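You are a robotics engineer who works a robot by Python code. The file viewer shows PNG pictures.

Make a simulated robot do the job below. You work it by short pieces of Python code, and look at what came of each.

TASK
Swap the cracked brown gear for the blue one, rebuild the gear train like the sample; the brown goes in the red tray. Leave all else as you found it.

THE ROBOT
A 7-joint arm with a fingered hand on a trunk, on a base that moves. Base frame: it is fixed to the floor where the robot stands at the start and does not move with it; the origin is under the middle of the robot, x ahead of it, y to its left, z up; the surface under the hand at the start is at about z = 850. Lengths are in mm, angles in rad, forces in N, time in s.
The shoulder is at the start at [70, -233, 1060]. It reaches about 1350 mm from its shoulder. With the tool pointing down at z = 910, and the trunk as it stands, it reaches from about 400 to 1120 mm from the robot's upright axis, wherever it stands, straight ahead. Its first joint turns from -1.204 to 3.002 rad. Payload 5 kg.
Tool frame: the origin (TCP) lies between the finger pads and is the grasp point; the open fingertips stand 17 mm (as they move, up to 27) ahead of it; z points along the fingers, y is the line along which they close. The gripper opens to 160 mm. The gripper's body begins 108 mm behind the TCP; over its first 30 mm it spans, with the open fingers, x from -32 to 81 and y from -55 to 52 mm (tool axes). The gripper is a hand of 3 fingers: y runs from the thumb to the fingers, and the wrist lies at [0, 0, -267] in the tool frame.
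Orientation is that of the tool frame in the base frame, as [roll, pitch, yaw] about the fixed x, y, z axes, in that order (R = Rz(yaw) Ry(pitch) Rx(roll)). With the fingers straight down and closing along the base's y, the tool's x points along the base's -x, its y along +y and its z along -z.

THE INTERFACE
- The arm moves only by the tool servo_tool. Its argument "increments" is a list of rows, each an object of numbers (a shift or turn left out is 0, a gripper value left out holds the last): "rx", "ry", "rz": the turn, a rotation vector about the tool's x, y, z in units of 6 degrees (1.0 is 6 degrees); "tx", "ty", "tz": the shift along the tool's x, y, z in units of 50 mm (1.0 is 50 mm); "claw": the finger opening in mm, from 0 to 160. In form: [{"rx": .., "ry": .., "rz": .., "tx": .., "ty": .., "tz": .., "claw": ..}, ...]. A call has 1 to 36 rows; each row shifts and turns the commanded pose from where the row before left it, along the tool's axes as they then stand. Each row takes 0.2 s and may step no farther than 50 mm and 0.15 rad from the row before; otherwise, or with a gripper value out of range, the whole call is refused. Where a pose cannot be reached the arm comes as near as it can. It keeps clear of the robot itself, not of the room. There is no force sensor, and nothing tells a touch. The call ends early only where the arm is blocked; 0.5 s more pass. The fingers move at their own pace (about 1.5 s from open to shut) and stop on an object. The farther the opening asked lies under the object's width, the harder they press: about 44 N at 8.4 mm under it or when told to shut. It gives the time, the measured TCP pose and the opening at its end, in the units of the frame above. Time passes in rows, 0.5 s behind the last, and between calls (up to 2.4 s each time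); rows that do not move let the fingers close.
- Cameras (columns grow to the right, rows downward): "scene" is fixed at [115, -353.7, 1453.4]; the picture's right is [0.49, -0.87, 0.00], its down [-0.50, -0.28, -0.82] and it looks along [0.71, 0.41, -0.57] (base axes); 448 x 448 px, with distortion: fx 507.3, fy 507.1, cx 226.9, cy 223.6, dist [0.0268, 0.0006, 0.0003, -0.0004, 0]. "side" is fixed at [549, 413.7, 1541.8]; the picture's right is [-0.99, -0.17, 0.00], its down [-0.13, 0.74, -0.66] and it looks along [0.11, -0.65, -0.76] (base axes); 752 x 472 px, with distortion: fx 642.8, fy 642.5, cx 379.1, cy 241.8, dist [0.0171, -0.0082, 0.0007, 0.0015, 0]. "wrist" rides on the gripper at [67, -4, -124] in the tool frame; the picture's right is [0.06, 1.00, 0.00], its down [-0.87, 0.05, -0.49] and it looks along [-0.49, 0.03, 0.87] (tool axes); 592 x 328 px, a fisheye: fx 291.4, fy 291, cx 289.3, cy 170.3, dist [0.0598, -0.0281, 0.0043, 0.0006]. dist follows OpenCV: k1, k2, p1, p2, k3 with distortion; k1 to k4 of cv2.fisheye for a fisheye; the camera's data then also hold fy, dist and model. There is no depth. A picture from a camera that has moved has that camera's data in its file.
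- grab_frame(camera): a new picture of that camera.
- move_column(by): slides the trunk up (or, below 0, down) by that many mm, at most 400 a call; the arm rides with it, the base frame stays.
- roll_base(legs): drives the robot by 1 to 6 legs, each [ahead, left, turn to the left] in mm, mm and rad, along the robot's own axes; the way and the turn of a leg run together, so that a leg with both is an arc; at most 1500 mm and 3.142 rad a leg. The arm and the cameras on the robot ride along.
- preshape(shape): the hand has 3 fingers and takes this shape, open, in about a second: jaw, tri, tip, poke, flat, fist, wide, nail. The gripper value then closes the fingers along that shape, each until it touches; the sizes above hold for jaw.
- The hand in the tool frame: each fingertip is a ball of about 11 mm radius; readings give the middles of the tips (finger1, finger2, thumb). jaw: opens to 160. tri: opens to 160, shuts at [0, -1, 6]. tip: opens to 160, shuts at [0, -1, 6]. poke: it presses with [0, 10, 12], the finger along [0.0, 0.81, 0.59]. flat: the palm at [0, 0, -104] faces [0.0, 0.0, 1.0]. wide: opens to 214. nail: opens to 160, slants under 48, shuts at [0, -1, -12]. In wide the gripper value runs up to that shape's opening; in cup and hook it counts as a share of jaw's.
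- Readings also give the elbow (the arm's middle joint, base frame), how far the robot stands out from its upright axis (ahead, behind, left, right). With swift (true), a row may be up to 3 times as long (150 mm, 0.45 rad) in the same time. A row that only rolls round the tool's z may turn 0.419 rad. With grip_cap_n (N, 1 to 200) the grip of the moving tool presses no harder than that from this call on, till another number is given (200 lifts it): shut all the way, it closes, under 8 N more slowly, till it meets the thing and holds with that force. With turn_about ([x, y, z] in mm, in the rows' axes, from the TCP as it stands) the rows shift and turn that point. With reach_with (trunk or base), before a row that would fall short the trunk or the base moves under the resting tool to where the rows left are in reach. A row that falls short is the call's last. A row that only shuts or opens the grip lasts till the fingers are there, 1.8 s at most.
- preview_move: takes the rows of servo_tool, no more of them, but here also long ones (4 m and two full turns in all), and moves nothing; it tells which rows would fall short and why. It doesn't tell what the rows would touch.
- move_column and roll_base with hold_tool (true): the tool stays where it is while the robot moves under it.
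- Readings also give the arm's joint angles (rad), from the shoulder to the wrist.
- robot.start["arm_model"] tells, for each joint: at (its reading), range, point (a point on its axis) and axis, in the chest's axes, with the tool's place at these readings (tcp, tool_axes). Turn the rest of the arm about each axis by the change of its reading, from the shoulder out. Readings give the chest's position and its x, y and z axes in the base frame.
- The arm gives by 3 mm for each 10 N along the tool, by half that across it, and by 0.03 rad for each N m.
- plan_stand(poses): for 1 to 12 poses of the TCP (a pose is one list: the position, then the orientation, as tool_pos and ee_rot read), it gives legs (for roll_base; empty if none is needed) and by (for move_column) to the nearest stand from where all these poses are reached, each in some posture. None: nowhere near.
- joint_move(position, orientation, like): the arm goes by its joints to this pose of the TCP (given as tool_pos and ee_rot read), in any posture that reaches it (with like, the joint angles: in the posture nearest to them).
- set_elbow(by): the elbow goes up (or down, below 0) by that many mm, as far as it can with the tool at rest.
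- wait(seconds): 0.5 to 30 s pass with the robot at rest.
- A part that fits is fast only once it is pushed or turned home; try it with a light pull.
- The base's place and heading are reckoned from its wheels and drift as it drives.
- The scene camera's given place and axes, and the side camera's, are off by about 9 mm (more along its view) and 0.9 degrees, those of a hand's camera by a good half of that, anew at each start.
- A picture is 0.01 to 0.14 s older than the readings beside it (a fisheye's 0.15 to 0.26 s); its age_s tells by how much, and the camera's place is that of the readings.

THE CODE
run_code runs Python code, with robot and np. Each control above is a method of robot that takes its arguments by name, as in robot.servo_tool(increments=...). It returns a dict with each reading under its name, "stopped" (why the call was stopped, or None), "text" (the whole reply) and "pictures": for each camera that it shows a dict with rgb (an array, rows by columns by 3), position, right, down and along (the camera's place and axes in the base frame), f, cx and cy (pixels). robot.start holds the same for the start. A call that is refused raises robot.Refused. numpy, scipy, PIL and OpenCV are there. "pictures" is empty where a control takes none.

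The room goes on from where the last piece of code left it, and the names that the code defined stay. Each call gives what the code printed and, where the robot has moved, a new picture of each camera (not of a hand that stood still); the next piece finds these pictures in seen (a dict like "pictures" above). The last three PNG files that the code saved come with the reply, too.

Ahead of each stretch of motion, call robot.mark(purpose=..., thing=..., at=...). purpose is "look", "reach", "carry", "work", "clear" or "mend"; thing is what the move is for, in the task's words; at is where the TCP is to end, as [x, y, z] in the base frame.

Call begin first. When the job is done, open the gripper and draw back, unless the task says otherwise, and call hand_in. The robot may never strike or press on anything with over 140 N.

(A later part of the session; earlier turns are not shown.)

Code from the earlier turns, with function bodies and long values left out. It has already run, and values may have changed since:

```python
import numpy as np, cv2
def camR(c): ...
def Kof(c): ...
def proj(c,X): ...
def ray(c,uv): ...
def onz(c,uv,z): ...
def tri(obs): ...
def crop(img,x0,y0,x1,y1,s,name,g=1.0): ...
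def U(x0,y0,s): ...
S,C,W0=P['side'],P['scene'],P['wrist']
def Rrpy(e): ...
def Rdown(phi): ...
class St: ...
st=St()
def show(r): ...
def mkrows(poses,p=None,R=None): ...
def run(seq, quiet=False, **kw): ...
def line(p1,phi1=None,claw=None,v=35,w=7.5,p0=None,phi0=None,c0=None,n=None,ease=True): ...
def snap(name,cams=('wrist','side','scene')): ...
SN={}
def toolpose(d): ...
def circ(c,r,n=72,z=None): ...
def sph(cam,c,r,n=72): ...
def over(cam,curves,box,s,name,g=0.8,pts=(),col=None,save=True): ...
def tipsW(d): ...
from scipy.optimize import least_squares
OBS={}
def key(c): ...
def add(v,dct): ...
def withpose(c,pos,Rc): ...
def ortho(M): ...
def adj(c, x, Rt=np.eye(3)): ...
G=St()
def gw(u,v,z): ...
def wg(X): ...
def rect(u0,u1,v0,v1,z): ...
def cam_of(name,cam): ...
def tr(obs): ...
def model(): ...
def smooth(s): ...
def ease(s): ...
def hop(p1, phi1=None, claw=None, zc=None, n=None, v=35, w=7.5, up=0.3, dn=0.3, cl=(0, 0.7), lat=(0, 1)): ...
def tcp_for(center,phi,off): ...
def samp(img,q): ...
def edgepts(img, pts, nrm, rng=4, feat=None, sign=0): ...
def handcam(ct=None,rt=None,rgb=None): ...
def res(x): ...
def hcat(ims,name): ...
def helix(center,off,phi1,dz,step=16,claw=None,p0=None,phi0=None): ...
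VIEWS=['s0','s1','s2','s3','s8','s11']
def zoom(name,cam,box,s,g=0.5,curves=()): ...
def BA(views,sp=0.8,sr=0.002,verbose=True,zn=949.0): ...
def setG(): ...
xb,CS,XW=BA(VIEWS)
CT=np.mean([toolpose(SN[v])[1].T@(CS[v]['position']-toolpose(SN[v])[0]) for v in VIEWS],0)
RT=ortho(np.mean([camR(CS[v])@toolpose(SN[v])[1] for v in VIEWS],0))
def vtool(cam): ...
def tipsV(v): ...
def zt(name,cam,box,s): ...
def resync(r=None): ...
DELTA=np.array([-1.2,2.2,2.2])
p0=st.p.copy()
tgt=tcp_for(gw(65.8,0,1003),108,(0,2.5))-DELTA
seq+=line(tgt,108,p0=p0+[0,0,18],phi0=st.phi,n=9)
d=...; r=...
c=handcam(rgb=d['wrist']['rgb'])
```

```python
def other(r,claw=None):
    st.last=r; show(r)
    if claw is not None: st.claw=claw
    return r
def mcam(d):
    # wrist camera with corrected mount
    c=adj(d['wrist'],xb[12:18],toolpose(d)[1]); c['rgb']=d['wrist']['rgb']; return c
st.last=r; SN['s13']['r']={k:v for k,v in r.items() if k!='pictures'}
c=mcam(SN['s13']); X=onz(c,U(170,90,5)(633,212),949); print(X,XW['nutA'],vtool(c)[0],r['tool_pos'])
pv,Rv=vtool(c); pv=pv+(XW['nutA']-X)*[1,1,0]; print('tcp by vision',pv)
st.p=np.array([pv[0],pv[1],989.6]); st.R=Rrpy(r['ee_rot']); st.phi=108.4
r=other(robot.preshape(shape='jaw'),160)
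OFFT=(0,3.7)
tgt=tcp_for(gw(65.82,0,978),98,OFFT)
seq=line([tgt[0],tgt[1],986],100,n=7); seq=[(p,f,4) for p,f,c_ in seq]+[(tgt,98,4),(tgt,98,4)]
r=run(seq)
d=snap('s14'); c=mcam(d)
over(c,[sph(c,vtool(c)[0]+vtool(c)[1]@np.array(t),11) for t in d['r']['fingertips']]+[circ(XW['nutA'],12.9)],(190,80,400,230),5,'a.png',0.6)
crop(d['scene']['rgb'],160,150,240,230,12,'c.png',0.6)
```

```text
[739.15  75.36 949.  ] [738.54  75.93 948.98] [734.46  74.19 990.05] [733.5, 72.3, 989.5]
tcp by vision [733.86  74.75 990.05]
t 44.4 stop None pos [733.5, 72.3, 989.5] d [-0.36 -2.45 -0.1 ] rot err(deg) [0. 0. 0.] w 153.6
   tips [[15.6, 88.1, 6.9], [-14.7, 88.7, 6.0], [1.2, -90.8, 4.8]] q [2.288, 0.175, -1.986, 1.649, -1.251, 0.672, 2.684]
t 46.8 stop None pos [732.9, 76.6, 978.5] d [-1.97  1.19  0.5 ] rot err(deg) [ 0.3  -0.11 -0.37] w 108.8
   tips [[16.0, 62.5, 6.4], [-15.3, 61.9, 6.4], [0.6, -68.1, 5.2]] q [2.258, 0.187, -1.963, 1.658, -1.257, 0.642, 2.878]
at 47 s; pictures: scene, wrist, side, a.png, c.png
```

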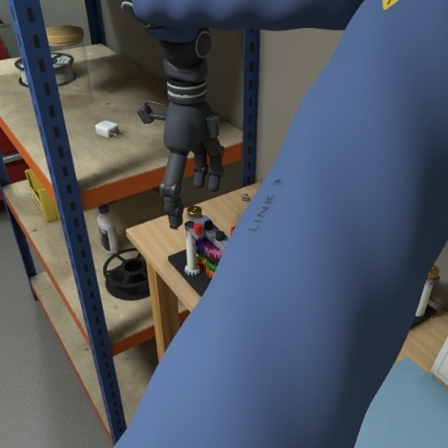

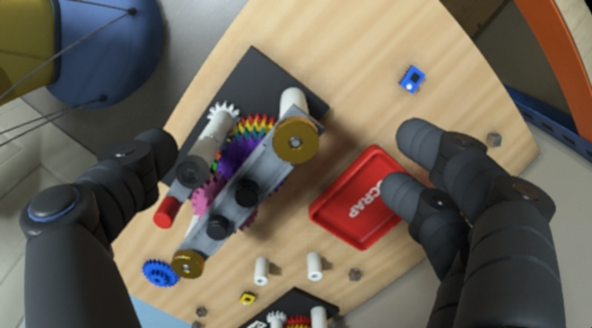

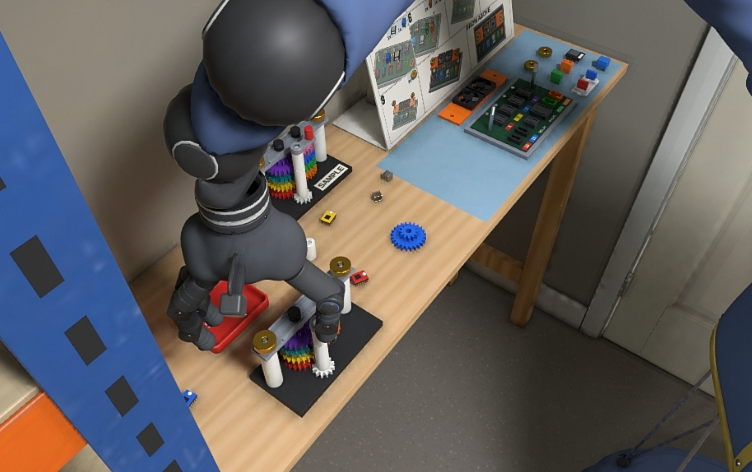

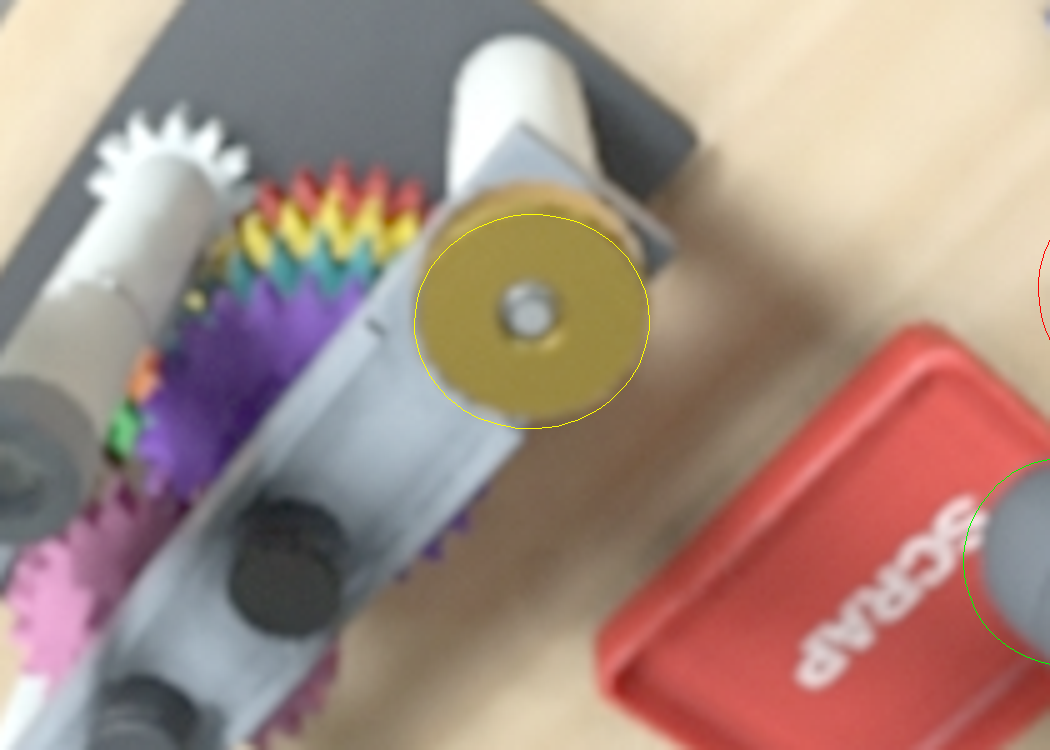

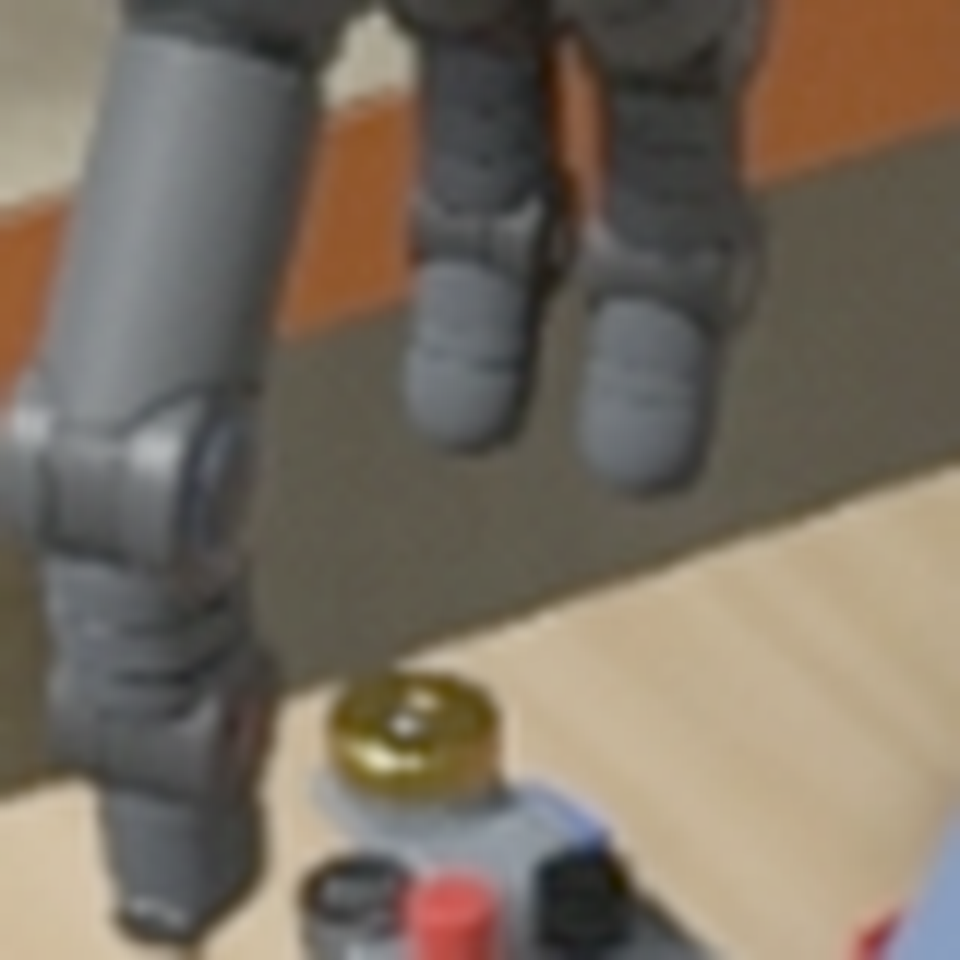

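```python
tgt=st.p.copy()
r=run([(tgt,98,4),(tgt+[0,0,-2],98,4),(tgt+[0,0,-5],98,4)],grip_cap_n=200)
d=snap('s15'); c=mcam(d)
over(c,[sph(c,vtool(c)[0]+vtool(c)[1]@np.array(t),11) for t in d['r']['fingertips']]+[circ(XW['nutA'],12.9)],(190,80,400,230),5,'a.png',0.6)
crop(d['scene']['rgb'],160,160,240,240,12,'c.png',0.6)
print(vtool(c)[0])
```

```text
t 50.2 stop None pos [734.5, 75.4, 973.2] d [-0.37 -0.01  0.2 ] rot err(deg) [ 0.3  -0.11 -0.37] w 7.0
   tips [[15.5, 12.8, 7.1], [-14.5, 13.9, 6.8], [-0.6, -17.8, 5.1]] q [2.253, 0.188, -1.963, 1.662, -1.255, 0.637, 2.88]
[734.56  76.1  973.63]
at 50 s; pictures: scene, wrist, side, a.png, c.png
```

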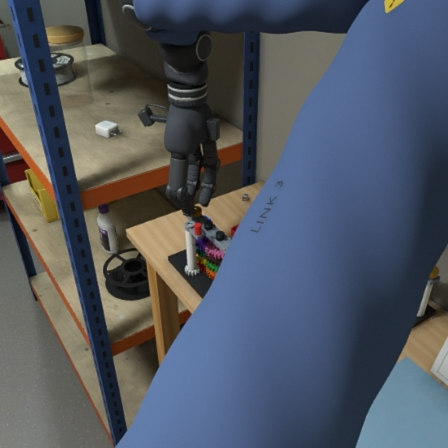

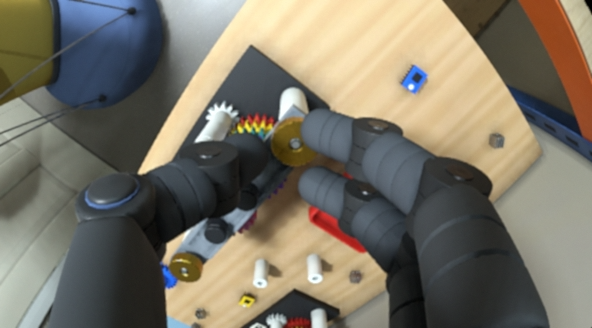

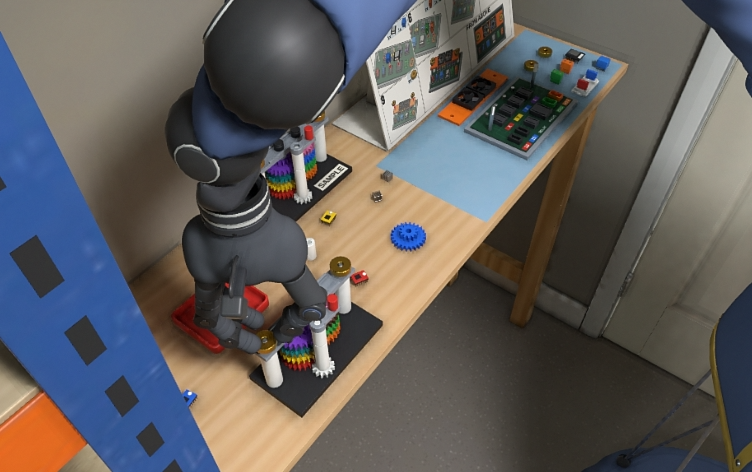

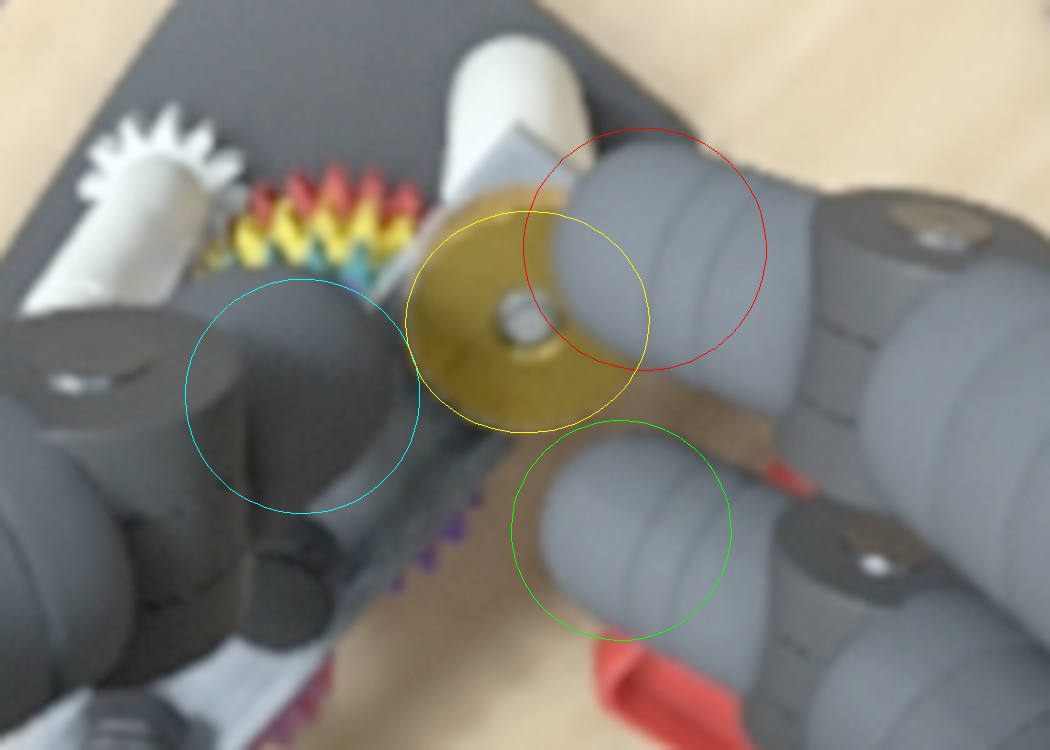

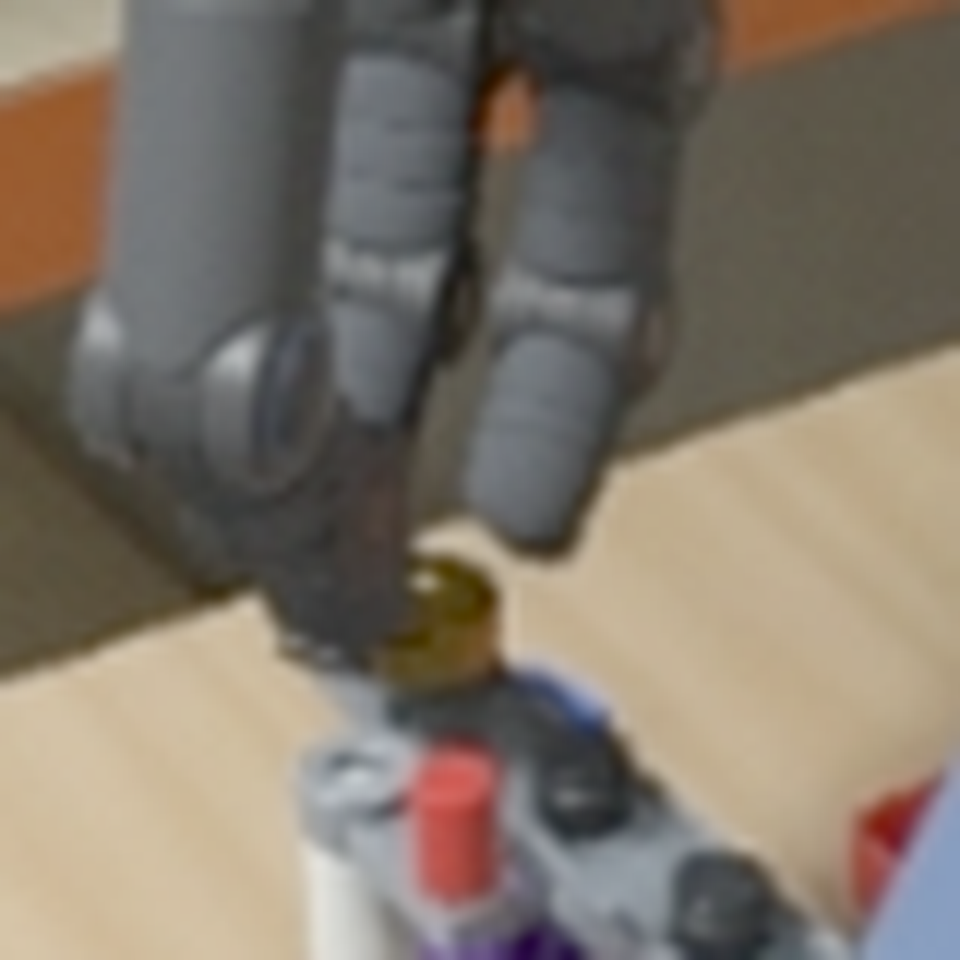

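```python
robot.mark(purpose='work',thing='far brass nut of the gearbox',at=[738.5,76,962])
tgt=st.p+[0.2,-0.4,0]; tgt[2]=957.5
r=run(line(tgt,n=4))
d=snap('s16')
cA=st.p+st.R@np.array([OFFT[0],OFFT[1],0]); print(cA)
if abs(r['tool_pos'][2]-962)<3:
    r=run(helix(cA,OFFT,135,0,step=6))
d=snap('s17'); 
ims=[]
for n in ['s16','s17']:
    d=SN[n]; c=mcam(d)
    ims.append(over(c,[sph(c,vtool(c)[0]+vtool(c)[1]@np.array(t),11) for t in d['r']['fingertips']]+[circ(XW['nutA'],12.9)],(225,90,365,230),5,'a.png',0.6,save=False))
hcat(ims,'a.png')
crop(d['side']['rgb'],200,270,350,400,7,'b.png',0.7)
```

```text
t 51.5 stop None pos [737.0, 74.3, 967.7] d [ 1.93 -0.71 10.2 ] rot err(deg) [ 0.63 -0.81 -0.37] w 4.5
   tips [[14.8, 10.6, 5.0], [-15.5, 9.3, 3.7], [0.0, -13.7, 4.5]] q [2.25, 0.19, -1.974, 1.669, -1.234, 0.621, 2.89]
[738.74  75.52 957.5 ]
at 52 s; pictures: scene, wrist, side, a.png, b.png
```

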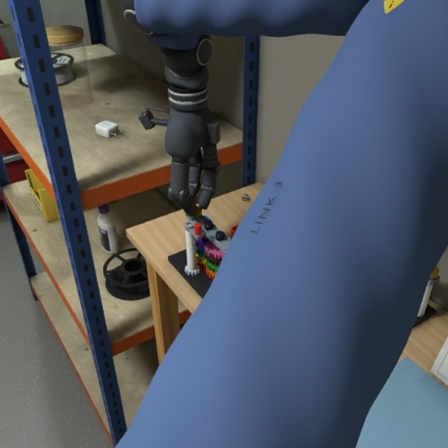

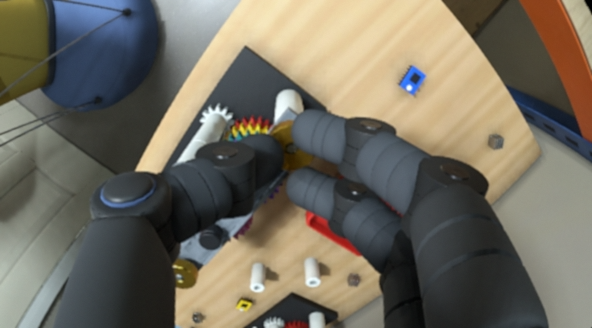

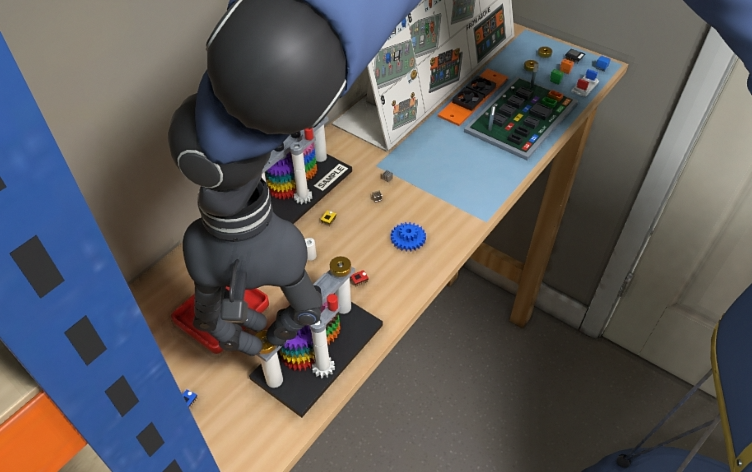

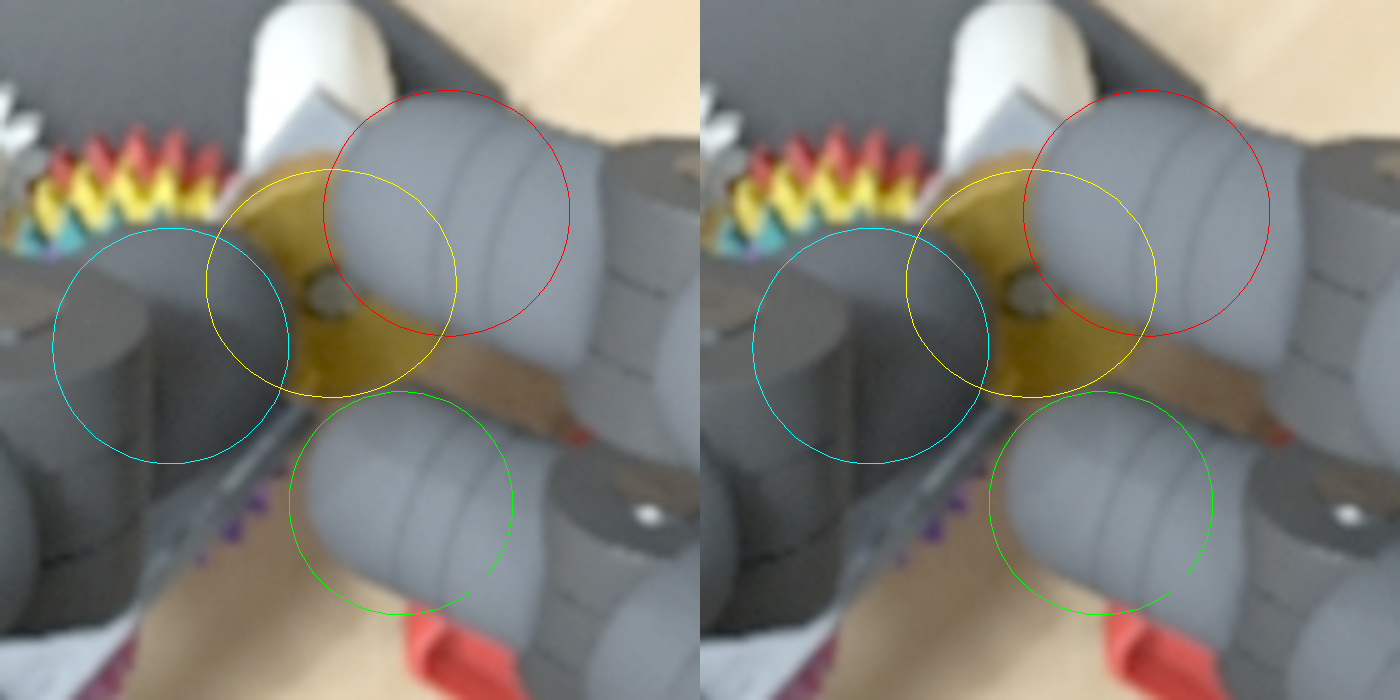

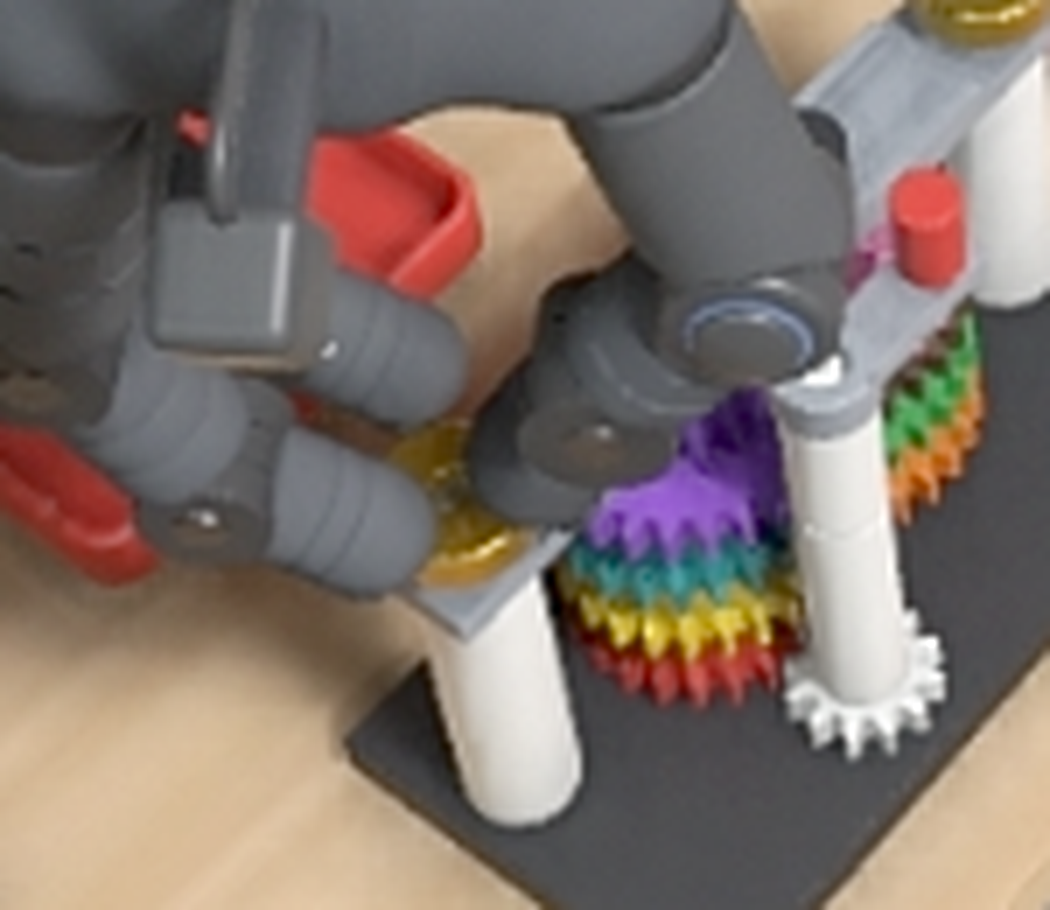

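```python
OFFT=(0,3.0)
pc=tcp_for([cA[0],cA[1],0],98,OFFT)
def at(z): return np.array([pc[0],pc[1],z])
r=run([(at(966),98,4),(at(971),98,10),(at(970),98,10),(at(965),98,10),(at(960),98,10),(at(957.5),98,10)])
d=snap('s18'); c=mcam(d)
over(c,[sph(c,vtool(c)[0]+vtool(c)[1]@np.array(t),11) for t in d['r']['fingertips']]+[circ(XW['nutA'],12.9)],(225,90,365,230),6,'a.png',0.6)
crop(d['scene']['rgb'],170,175,225,235,14,'c.png',0.6)
```

```text
t 53.1 stop None pos [736.1, 74.0, 962.4] d [ 0.33 -1.11  4.9 ] rot err(deg) [ 0.43 -0.15 -0.25] w 10.2
   tips [[14.5, 16.5, 6.3], [-14.9, 15.5, 6.2], [0.2, -17.0, 4.7]] q [2.239, 0.188, -1.97, 1.665, -1.243, 0.621, 2.887]
at 53 s; pictures: scene, wrist, side, a.png, c.png
```

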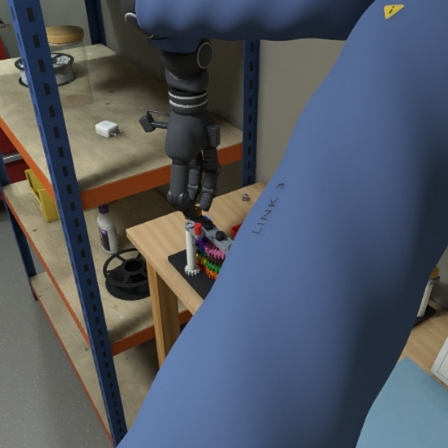

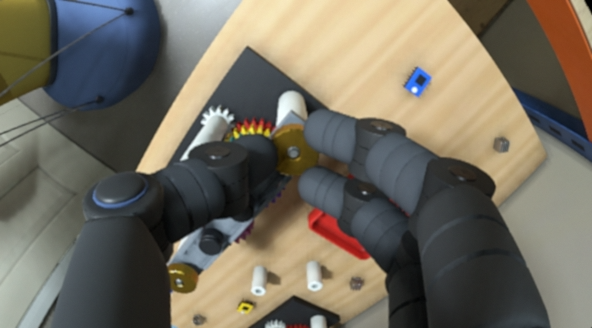

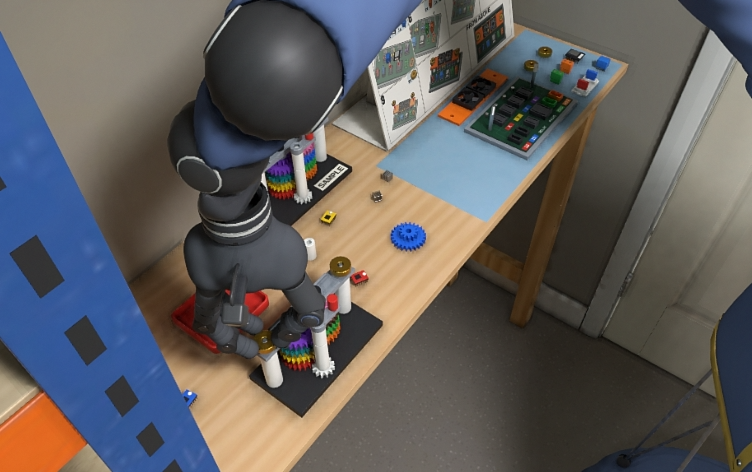

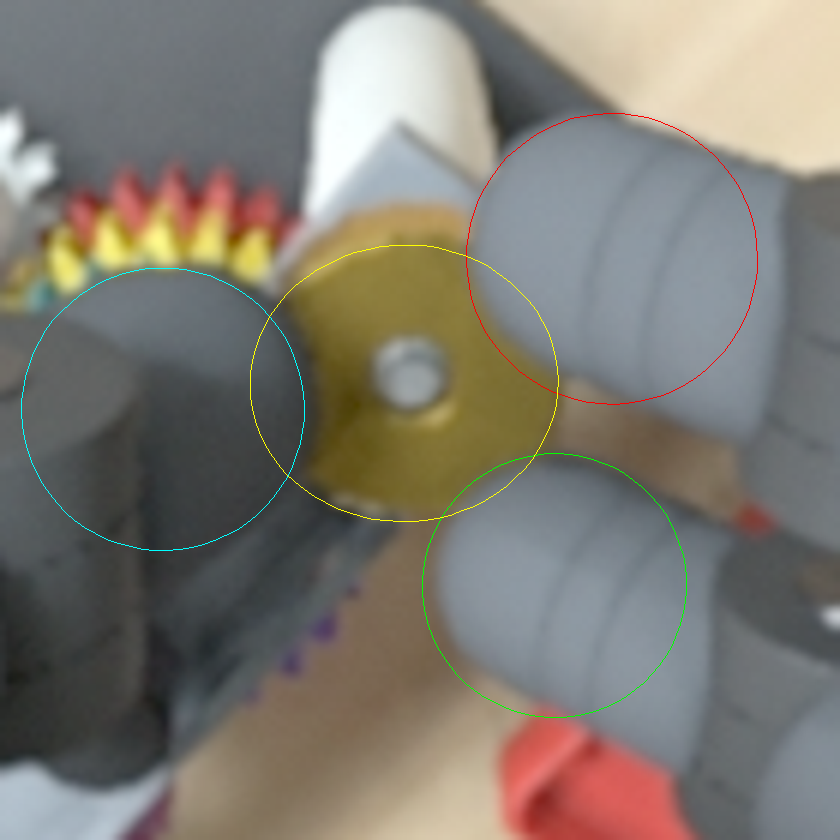

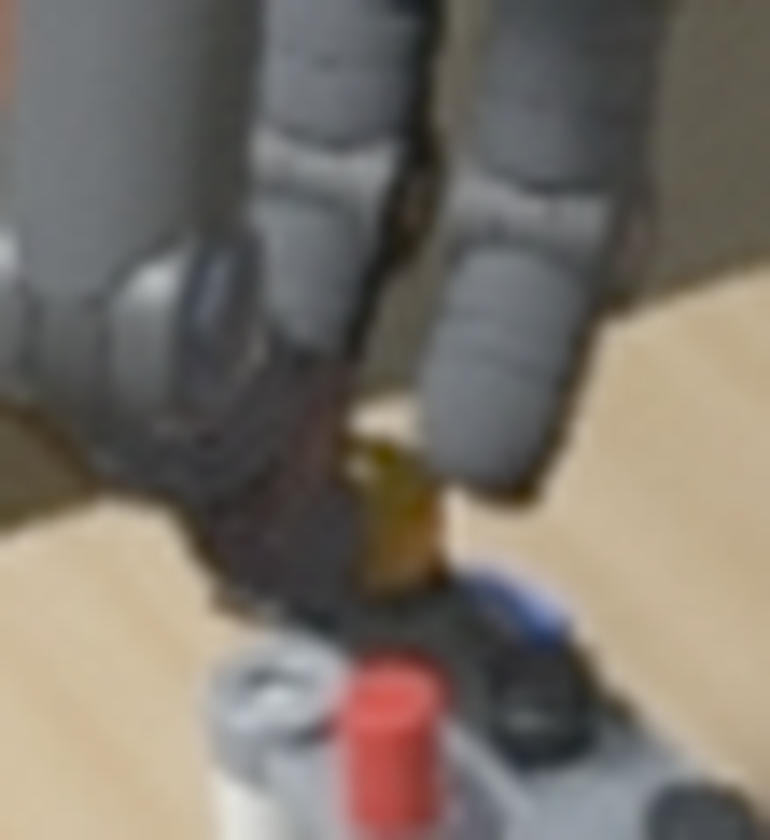

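```python
r=run(helix(cA,OFFT,130,0,step=7))
dev=np.linalg.norm((np.array(r['tool_pos'])-st.p)[:2]); print(dev)
if not r['stopped'] and dev<3:
    r=run(helix(cA,OFFT,200,0,step=7))
d=snap('s19'); c=mcam(d)
over(c,[sph(c,vtool(c)[0]+vtool(c)[1]@np.array(t),11) for t in d['r']['fingertips']]+[circ(XW['nutA'],12.9)],(225,90,365,230),6,'a.png',0.6)
crop(d['side']['rgb'],200,270,350,400,7,'b.png',0.7)
```

```text
t 54.8 stop None pos [736.2, 74.3, 962.6] d [-0.24  0.71  5.1 ] rot err(deg) [ 0.43  0.02 -0.05] w 9.0
   tips [[14.5, 16.5, 6.3], [-14.9, 15.5, 6.2], [0.3, -17.7, 4.6]] q [2.286, 0.173, -2.04, 1.677, -1.161, 0.661, 2.349]
0.7449227240153917
t 57.9 stop None pos [739.6, 71.6, 961.7] d [-0.16 -1.1   4.2 ] rot err(deg) [ 0.24 -0.22 -0.14] w 10.9
   tips [[14.5, 16.5, 6.3], [-14.8, 16.7, 6.2], [0.1, -16.8, 4.3]] q [2.4, 0.112, -2.217, 1.698, -0.935, 0.745, 1.215]
at 58 s; pictures: scene, wrist, side, a.png, b.png
```

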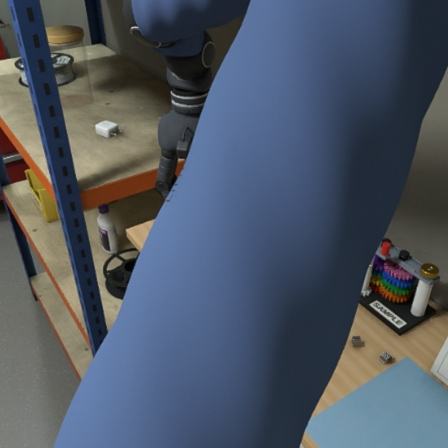

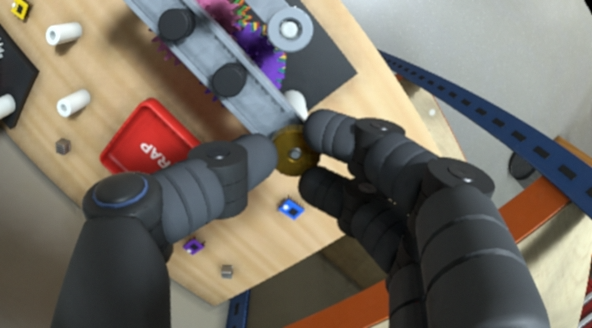

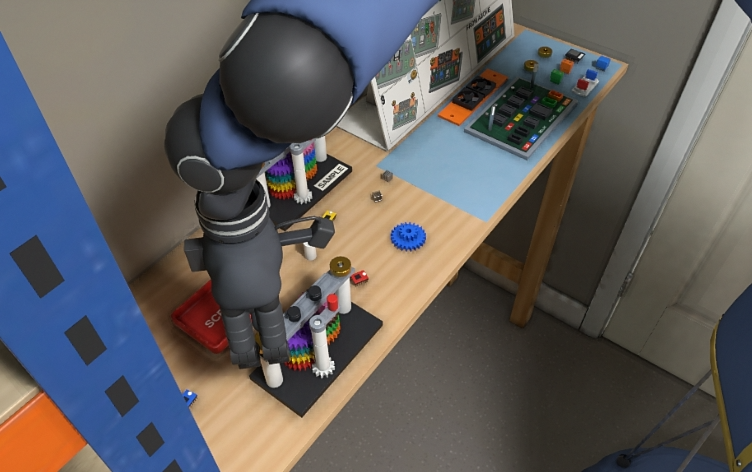

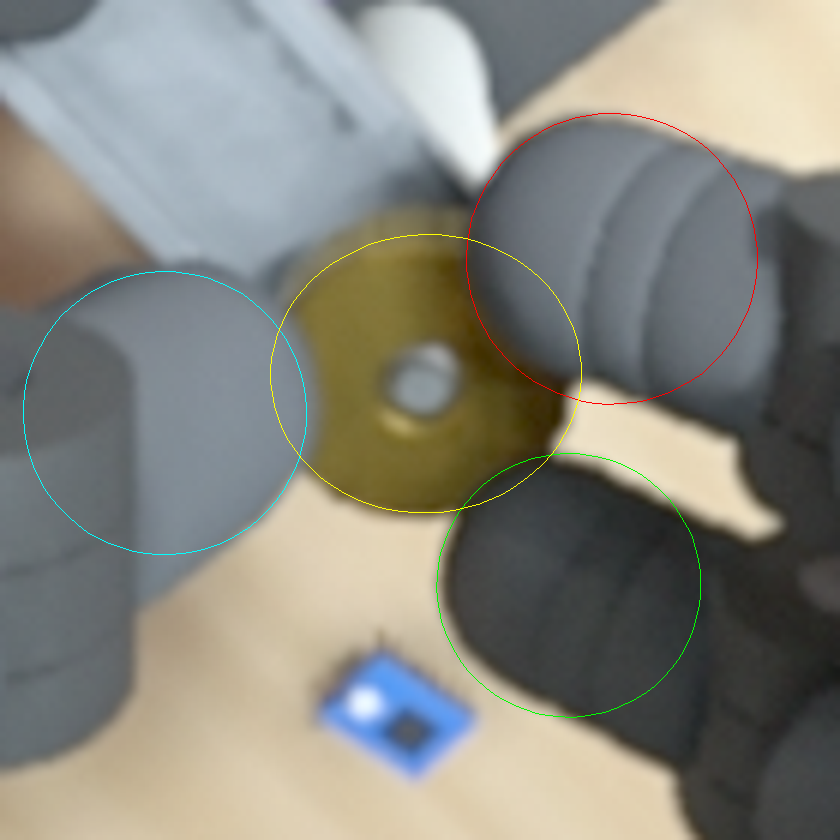

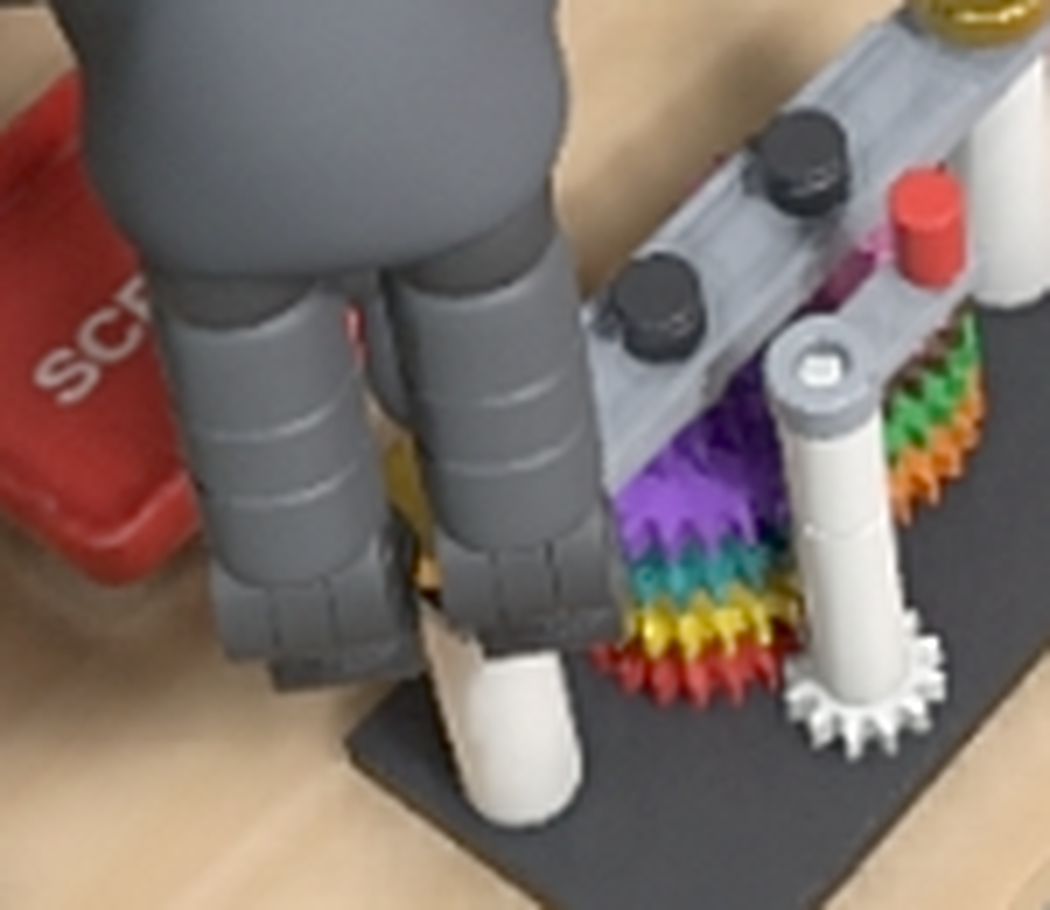

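```python
r=run(helix(cA,OFFT,268,0,step=7))
dev=np.linalg.norm((np.array(r['tool_pos'])-st.p)[:2]); print(dev)
if not r['stopped'] and dev<3:
    r=run(helix(cA,OFFT,425,0.5,step=7))
print(r['text'])
d=snap('s20'); c=mcam(d)
over(c,[sph(c,vtool(c)[0]+vtool(c)[1]@np.array(t),11) for t in d['r']['fingertips']]+[circ(XW['nutA'],12.9)],(225,90,365,230),6,'a.png',0.6)
crop(d['side']['rgb'],200,270,350,400,7,'b.png',0.7)
```

```text
t 61.0 stop None pos [741.0, 75.1, 962.4] d [-0.74 -0.32  4.9 ] rot err(deg) [ 0.22 -0.21 -0.19] w 10.2
   tips [[14.5, 16.5, 6.3], [-14.8, 16.7, 6.2], [0.1, -16.8, 4.3]] q [2.417, 0.094, -2.248, 1.696, -0.89, 0.757, 0.047]
0.8025202642610821
t 67.3 stop None pos [736.3, 77.0, 963.3] d [0.28 0.21 5.3 ] rot err(deg) [ 0.43 -0.04 -0.31] w 10.3
   tips [[14.6, 14.8, 6.7], [-13.9, 15.1, 5.9], [0.1, -16.8, 4.3]] q [2.463, 0.065, -2.314, 1.716, -0.777, 0.789, -2.632]
clock: 67.3
tool_pos: [736.3, 77.0, 963.3]
ee_rot: [-3.139, -0.007, 1.129]
width: 10.3
shape: jaw
fingertips: [[14.6, 14.8, 6.7], [-13.9, 15.1, 5.9], [0.1, -16.8, 4.3]]
joint angles: [2.463, 0.065, -2.314, 1.716, -0.777, 0.789, -2.632]
elbow: [442.3, -243.1, 1482.6]
joints allow a turn about the tool's z of: [5.76, -0.524]
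trunk travel left (down, up): [-450.0, 490.0]
robot x, y, heading: [0.4, -1.5, 0.0]
stands out: [808.0, 280.0, 280.0, 330.0]
chest position: [3.4, -1.3, 1060.7]
chest axes: [[1.0, 0.0, -0.0032], [0.0, 1.0, 0.0018], [0.0032, -0.0018, 1.0]]
at 67 s; pictures: scene, wrist, side, a.png, b.png
```

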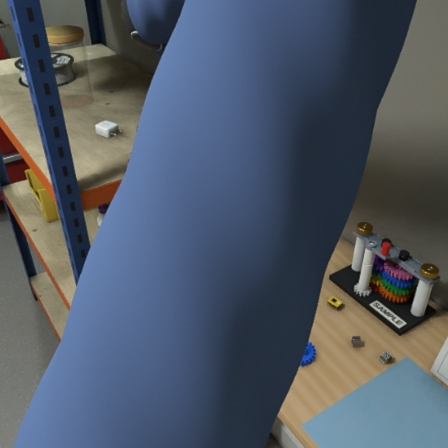

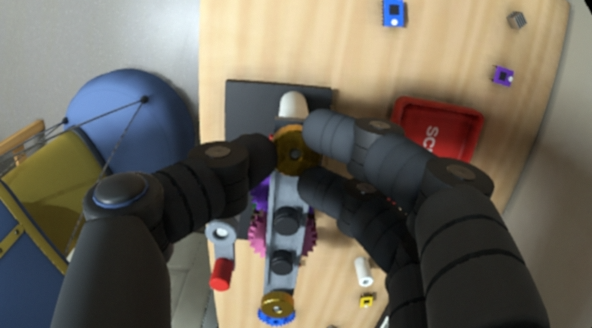

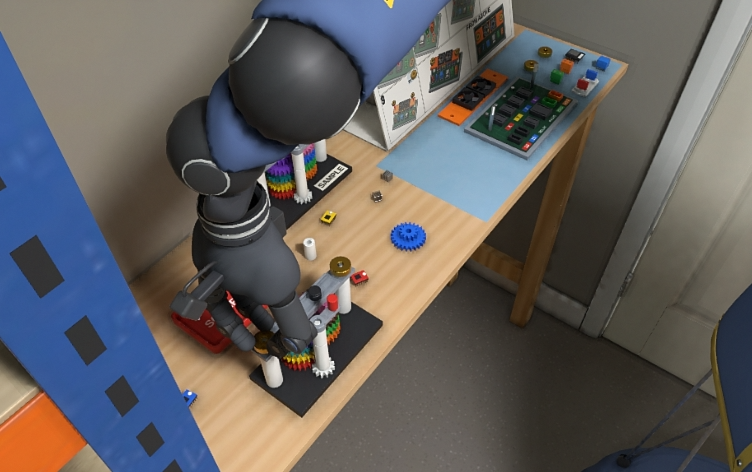

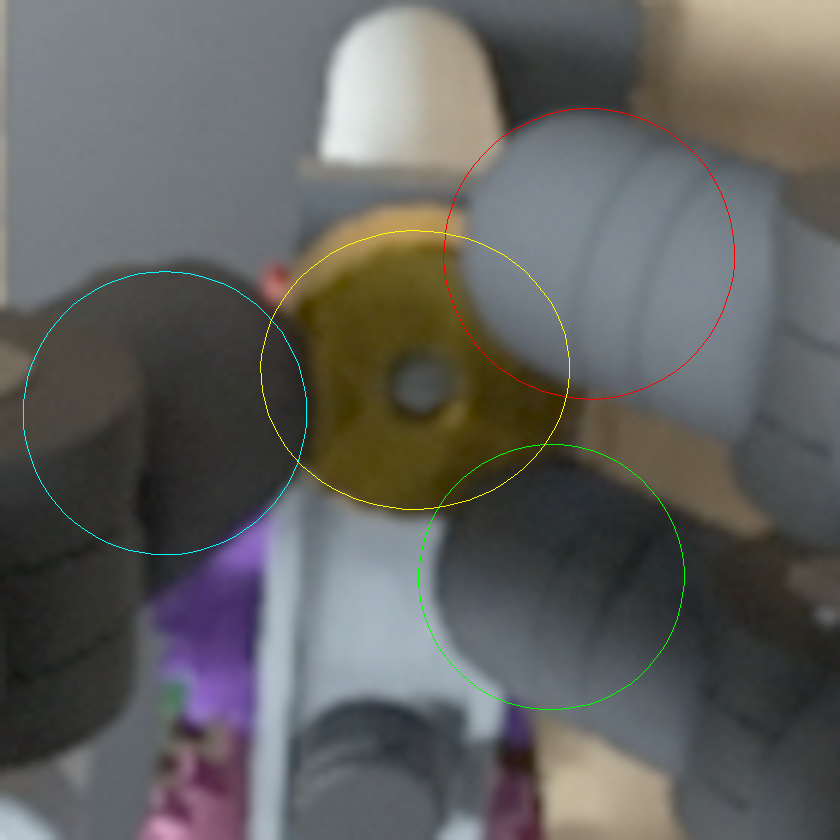

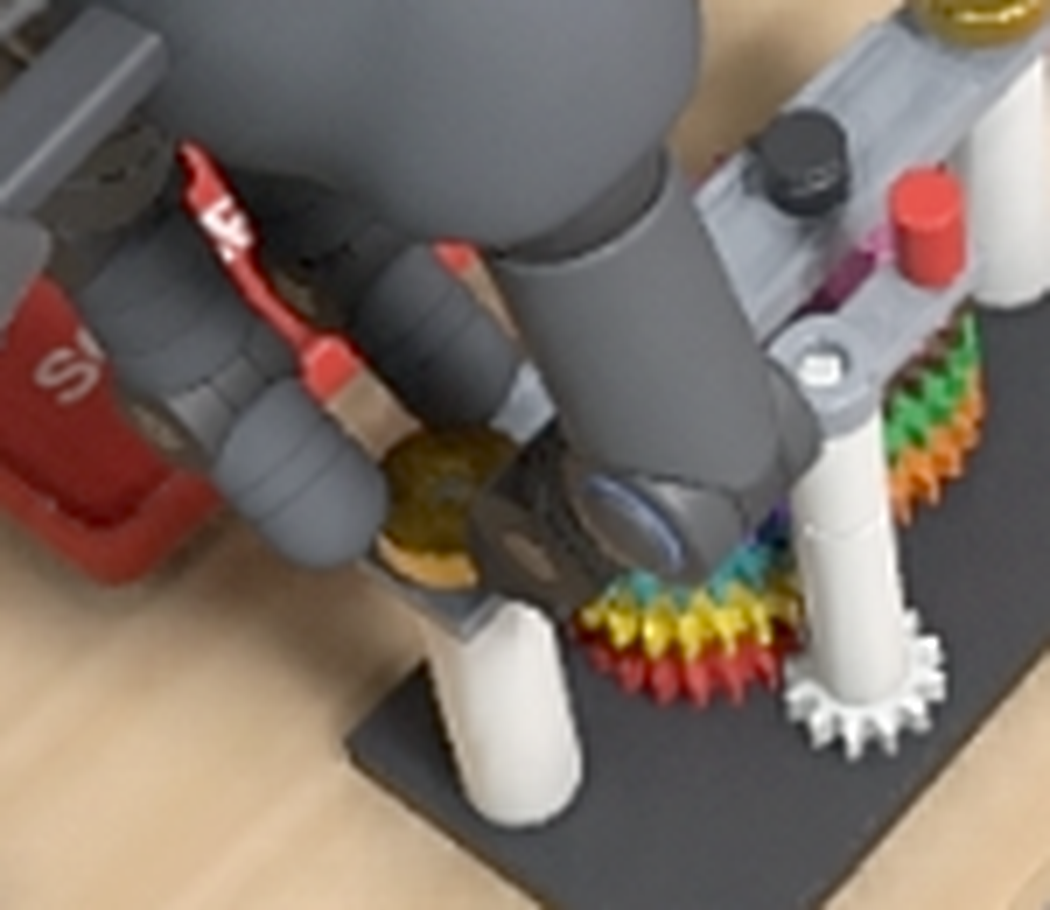

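```python
hcat([zoom(n,'side',(248,325,282,362),12,0.7) for n in ['s0','s13','s20']],'a.png')
def brass(I): return I[...,0]-I[...,2]
for n in ['s0','s3','s10','s13','s18','s20']:
    I=SN[n]['side']['rgb'].astype(float); b=brass(I)[326:360,261:266].mean(1)
    print(n,np.round(b).astype(int))
```

```text
s0 [ 49  50  52  56  64  73  79  81  82  84  85  75  54  33  22  22  36  58
  75  80  81  82  87  99 113 120 111  81  36   3  -8  -3   8  19]
s3 [ 37  38  40  45  56  68  74  77  78  79  81  73  51  30  19  20  32  53
  69  75  77  79  85  98 112 120 111  80  36   3  -7  -4   7  20]
s10 [ 29  31  35  43  55  65  70  71  71  75  78  73  53  31  19  19  31  49
  63  69  71  72  77  87  99 102  93  65  27   0  -6   1  12  23]
s13 [ 34  34  36  44  57  69  75  77  78  82  84  75  52  31  22  25  40  60
  73  77  78  80  86  99 114 121 110  74  28  -1  -6   1  12  23]
s18 [ 21  23  25  30  38  46  52  57  60  66  70  64  45  27  18  19  29  45
  58  63  64  65  72  86 103 111 102  69  26  -1  -6   1  12  23]
s20 [  1   2   3   5   8  13  19  22  28  35  37  33  26  21  20  25  32  36
  39  40  38  38  43  73  98 110  98  64  24   2  -1   7  17  27]
at 67 s; pictures: a.png
```

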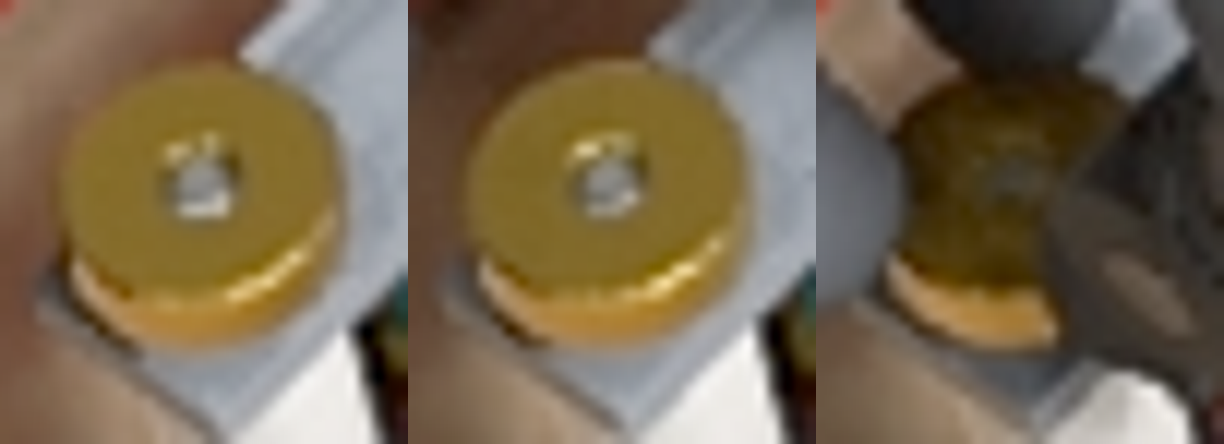

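```python
robot.mark(purpose='reach',thing='far brass nut of the gearbox',at=[738.5,76,972])
p0=st.p.copy()
r=run([(p0+[0,0,5],st.phi,16),(p0+[0,0,11],st.phi-2,28),(p0+[0,0,14],st.phi-5,28)])
d=snap('s21'); c=mcam(d)
crop(d['wrist']['rgb'],255,105,335,185,12,'a.png',0.6)
crop(SN['s14']['wrist']['rgb'],255,105,335,185,12,'b.png',0.6)
hcat([zoom(n,'side',(248,325,282,362),12,0.7) for n in ['s0','s13','s21']],'c.png')
for n in ['s0','s13','s21']:
    I=SN[n]['side']['rgb'].astype(float); b=brass(I)[326:360,261:266].mean(1)
    print(n,np.round(b).astype(int))
```

```text
t 68.4 stop None pos [736.5, 76.3, 972.6] d [ 0.48 -0.49  0.6 ] rot err(deg) [ 0.12 -0.03 -0.07] w 29.5
   tips [[14.8, 25.7, 6.0], [-15.0, 25.1, 7.3], [0.0, -25.7, 4.8]] q [2.468, 0.068, -2.302, 1.707, -0.803, 0.801, -2.567]
s0 [ 49  50  52  56  64  73  79  81  82  84  85  75  54  33  22  22  36  58
  75  80  81  82  87  99 113 120 111  81  36   3  -8  -3   8  19]
s13 [ 34  34  36  44  57  69  75  77  78  82  84  75  52  31  22  25  40  60
  73  77  78  80  86  99 114 121 110  74  28  -1  -6   1  12  23]
s21 [ 42  41  40  40  38  39  39  39  39  39  36  30  23  19  20  26  34  39
  41  41  43  47  57  79 102 112 100  66  27   6   3   9  19  29]
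at 68 s; pictures: scene, wrist, side, a.png, b.png, c.png
```

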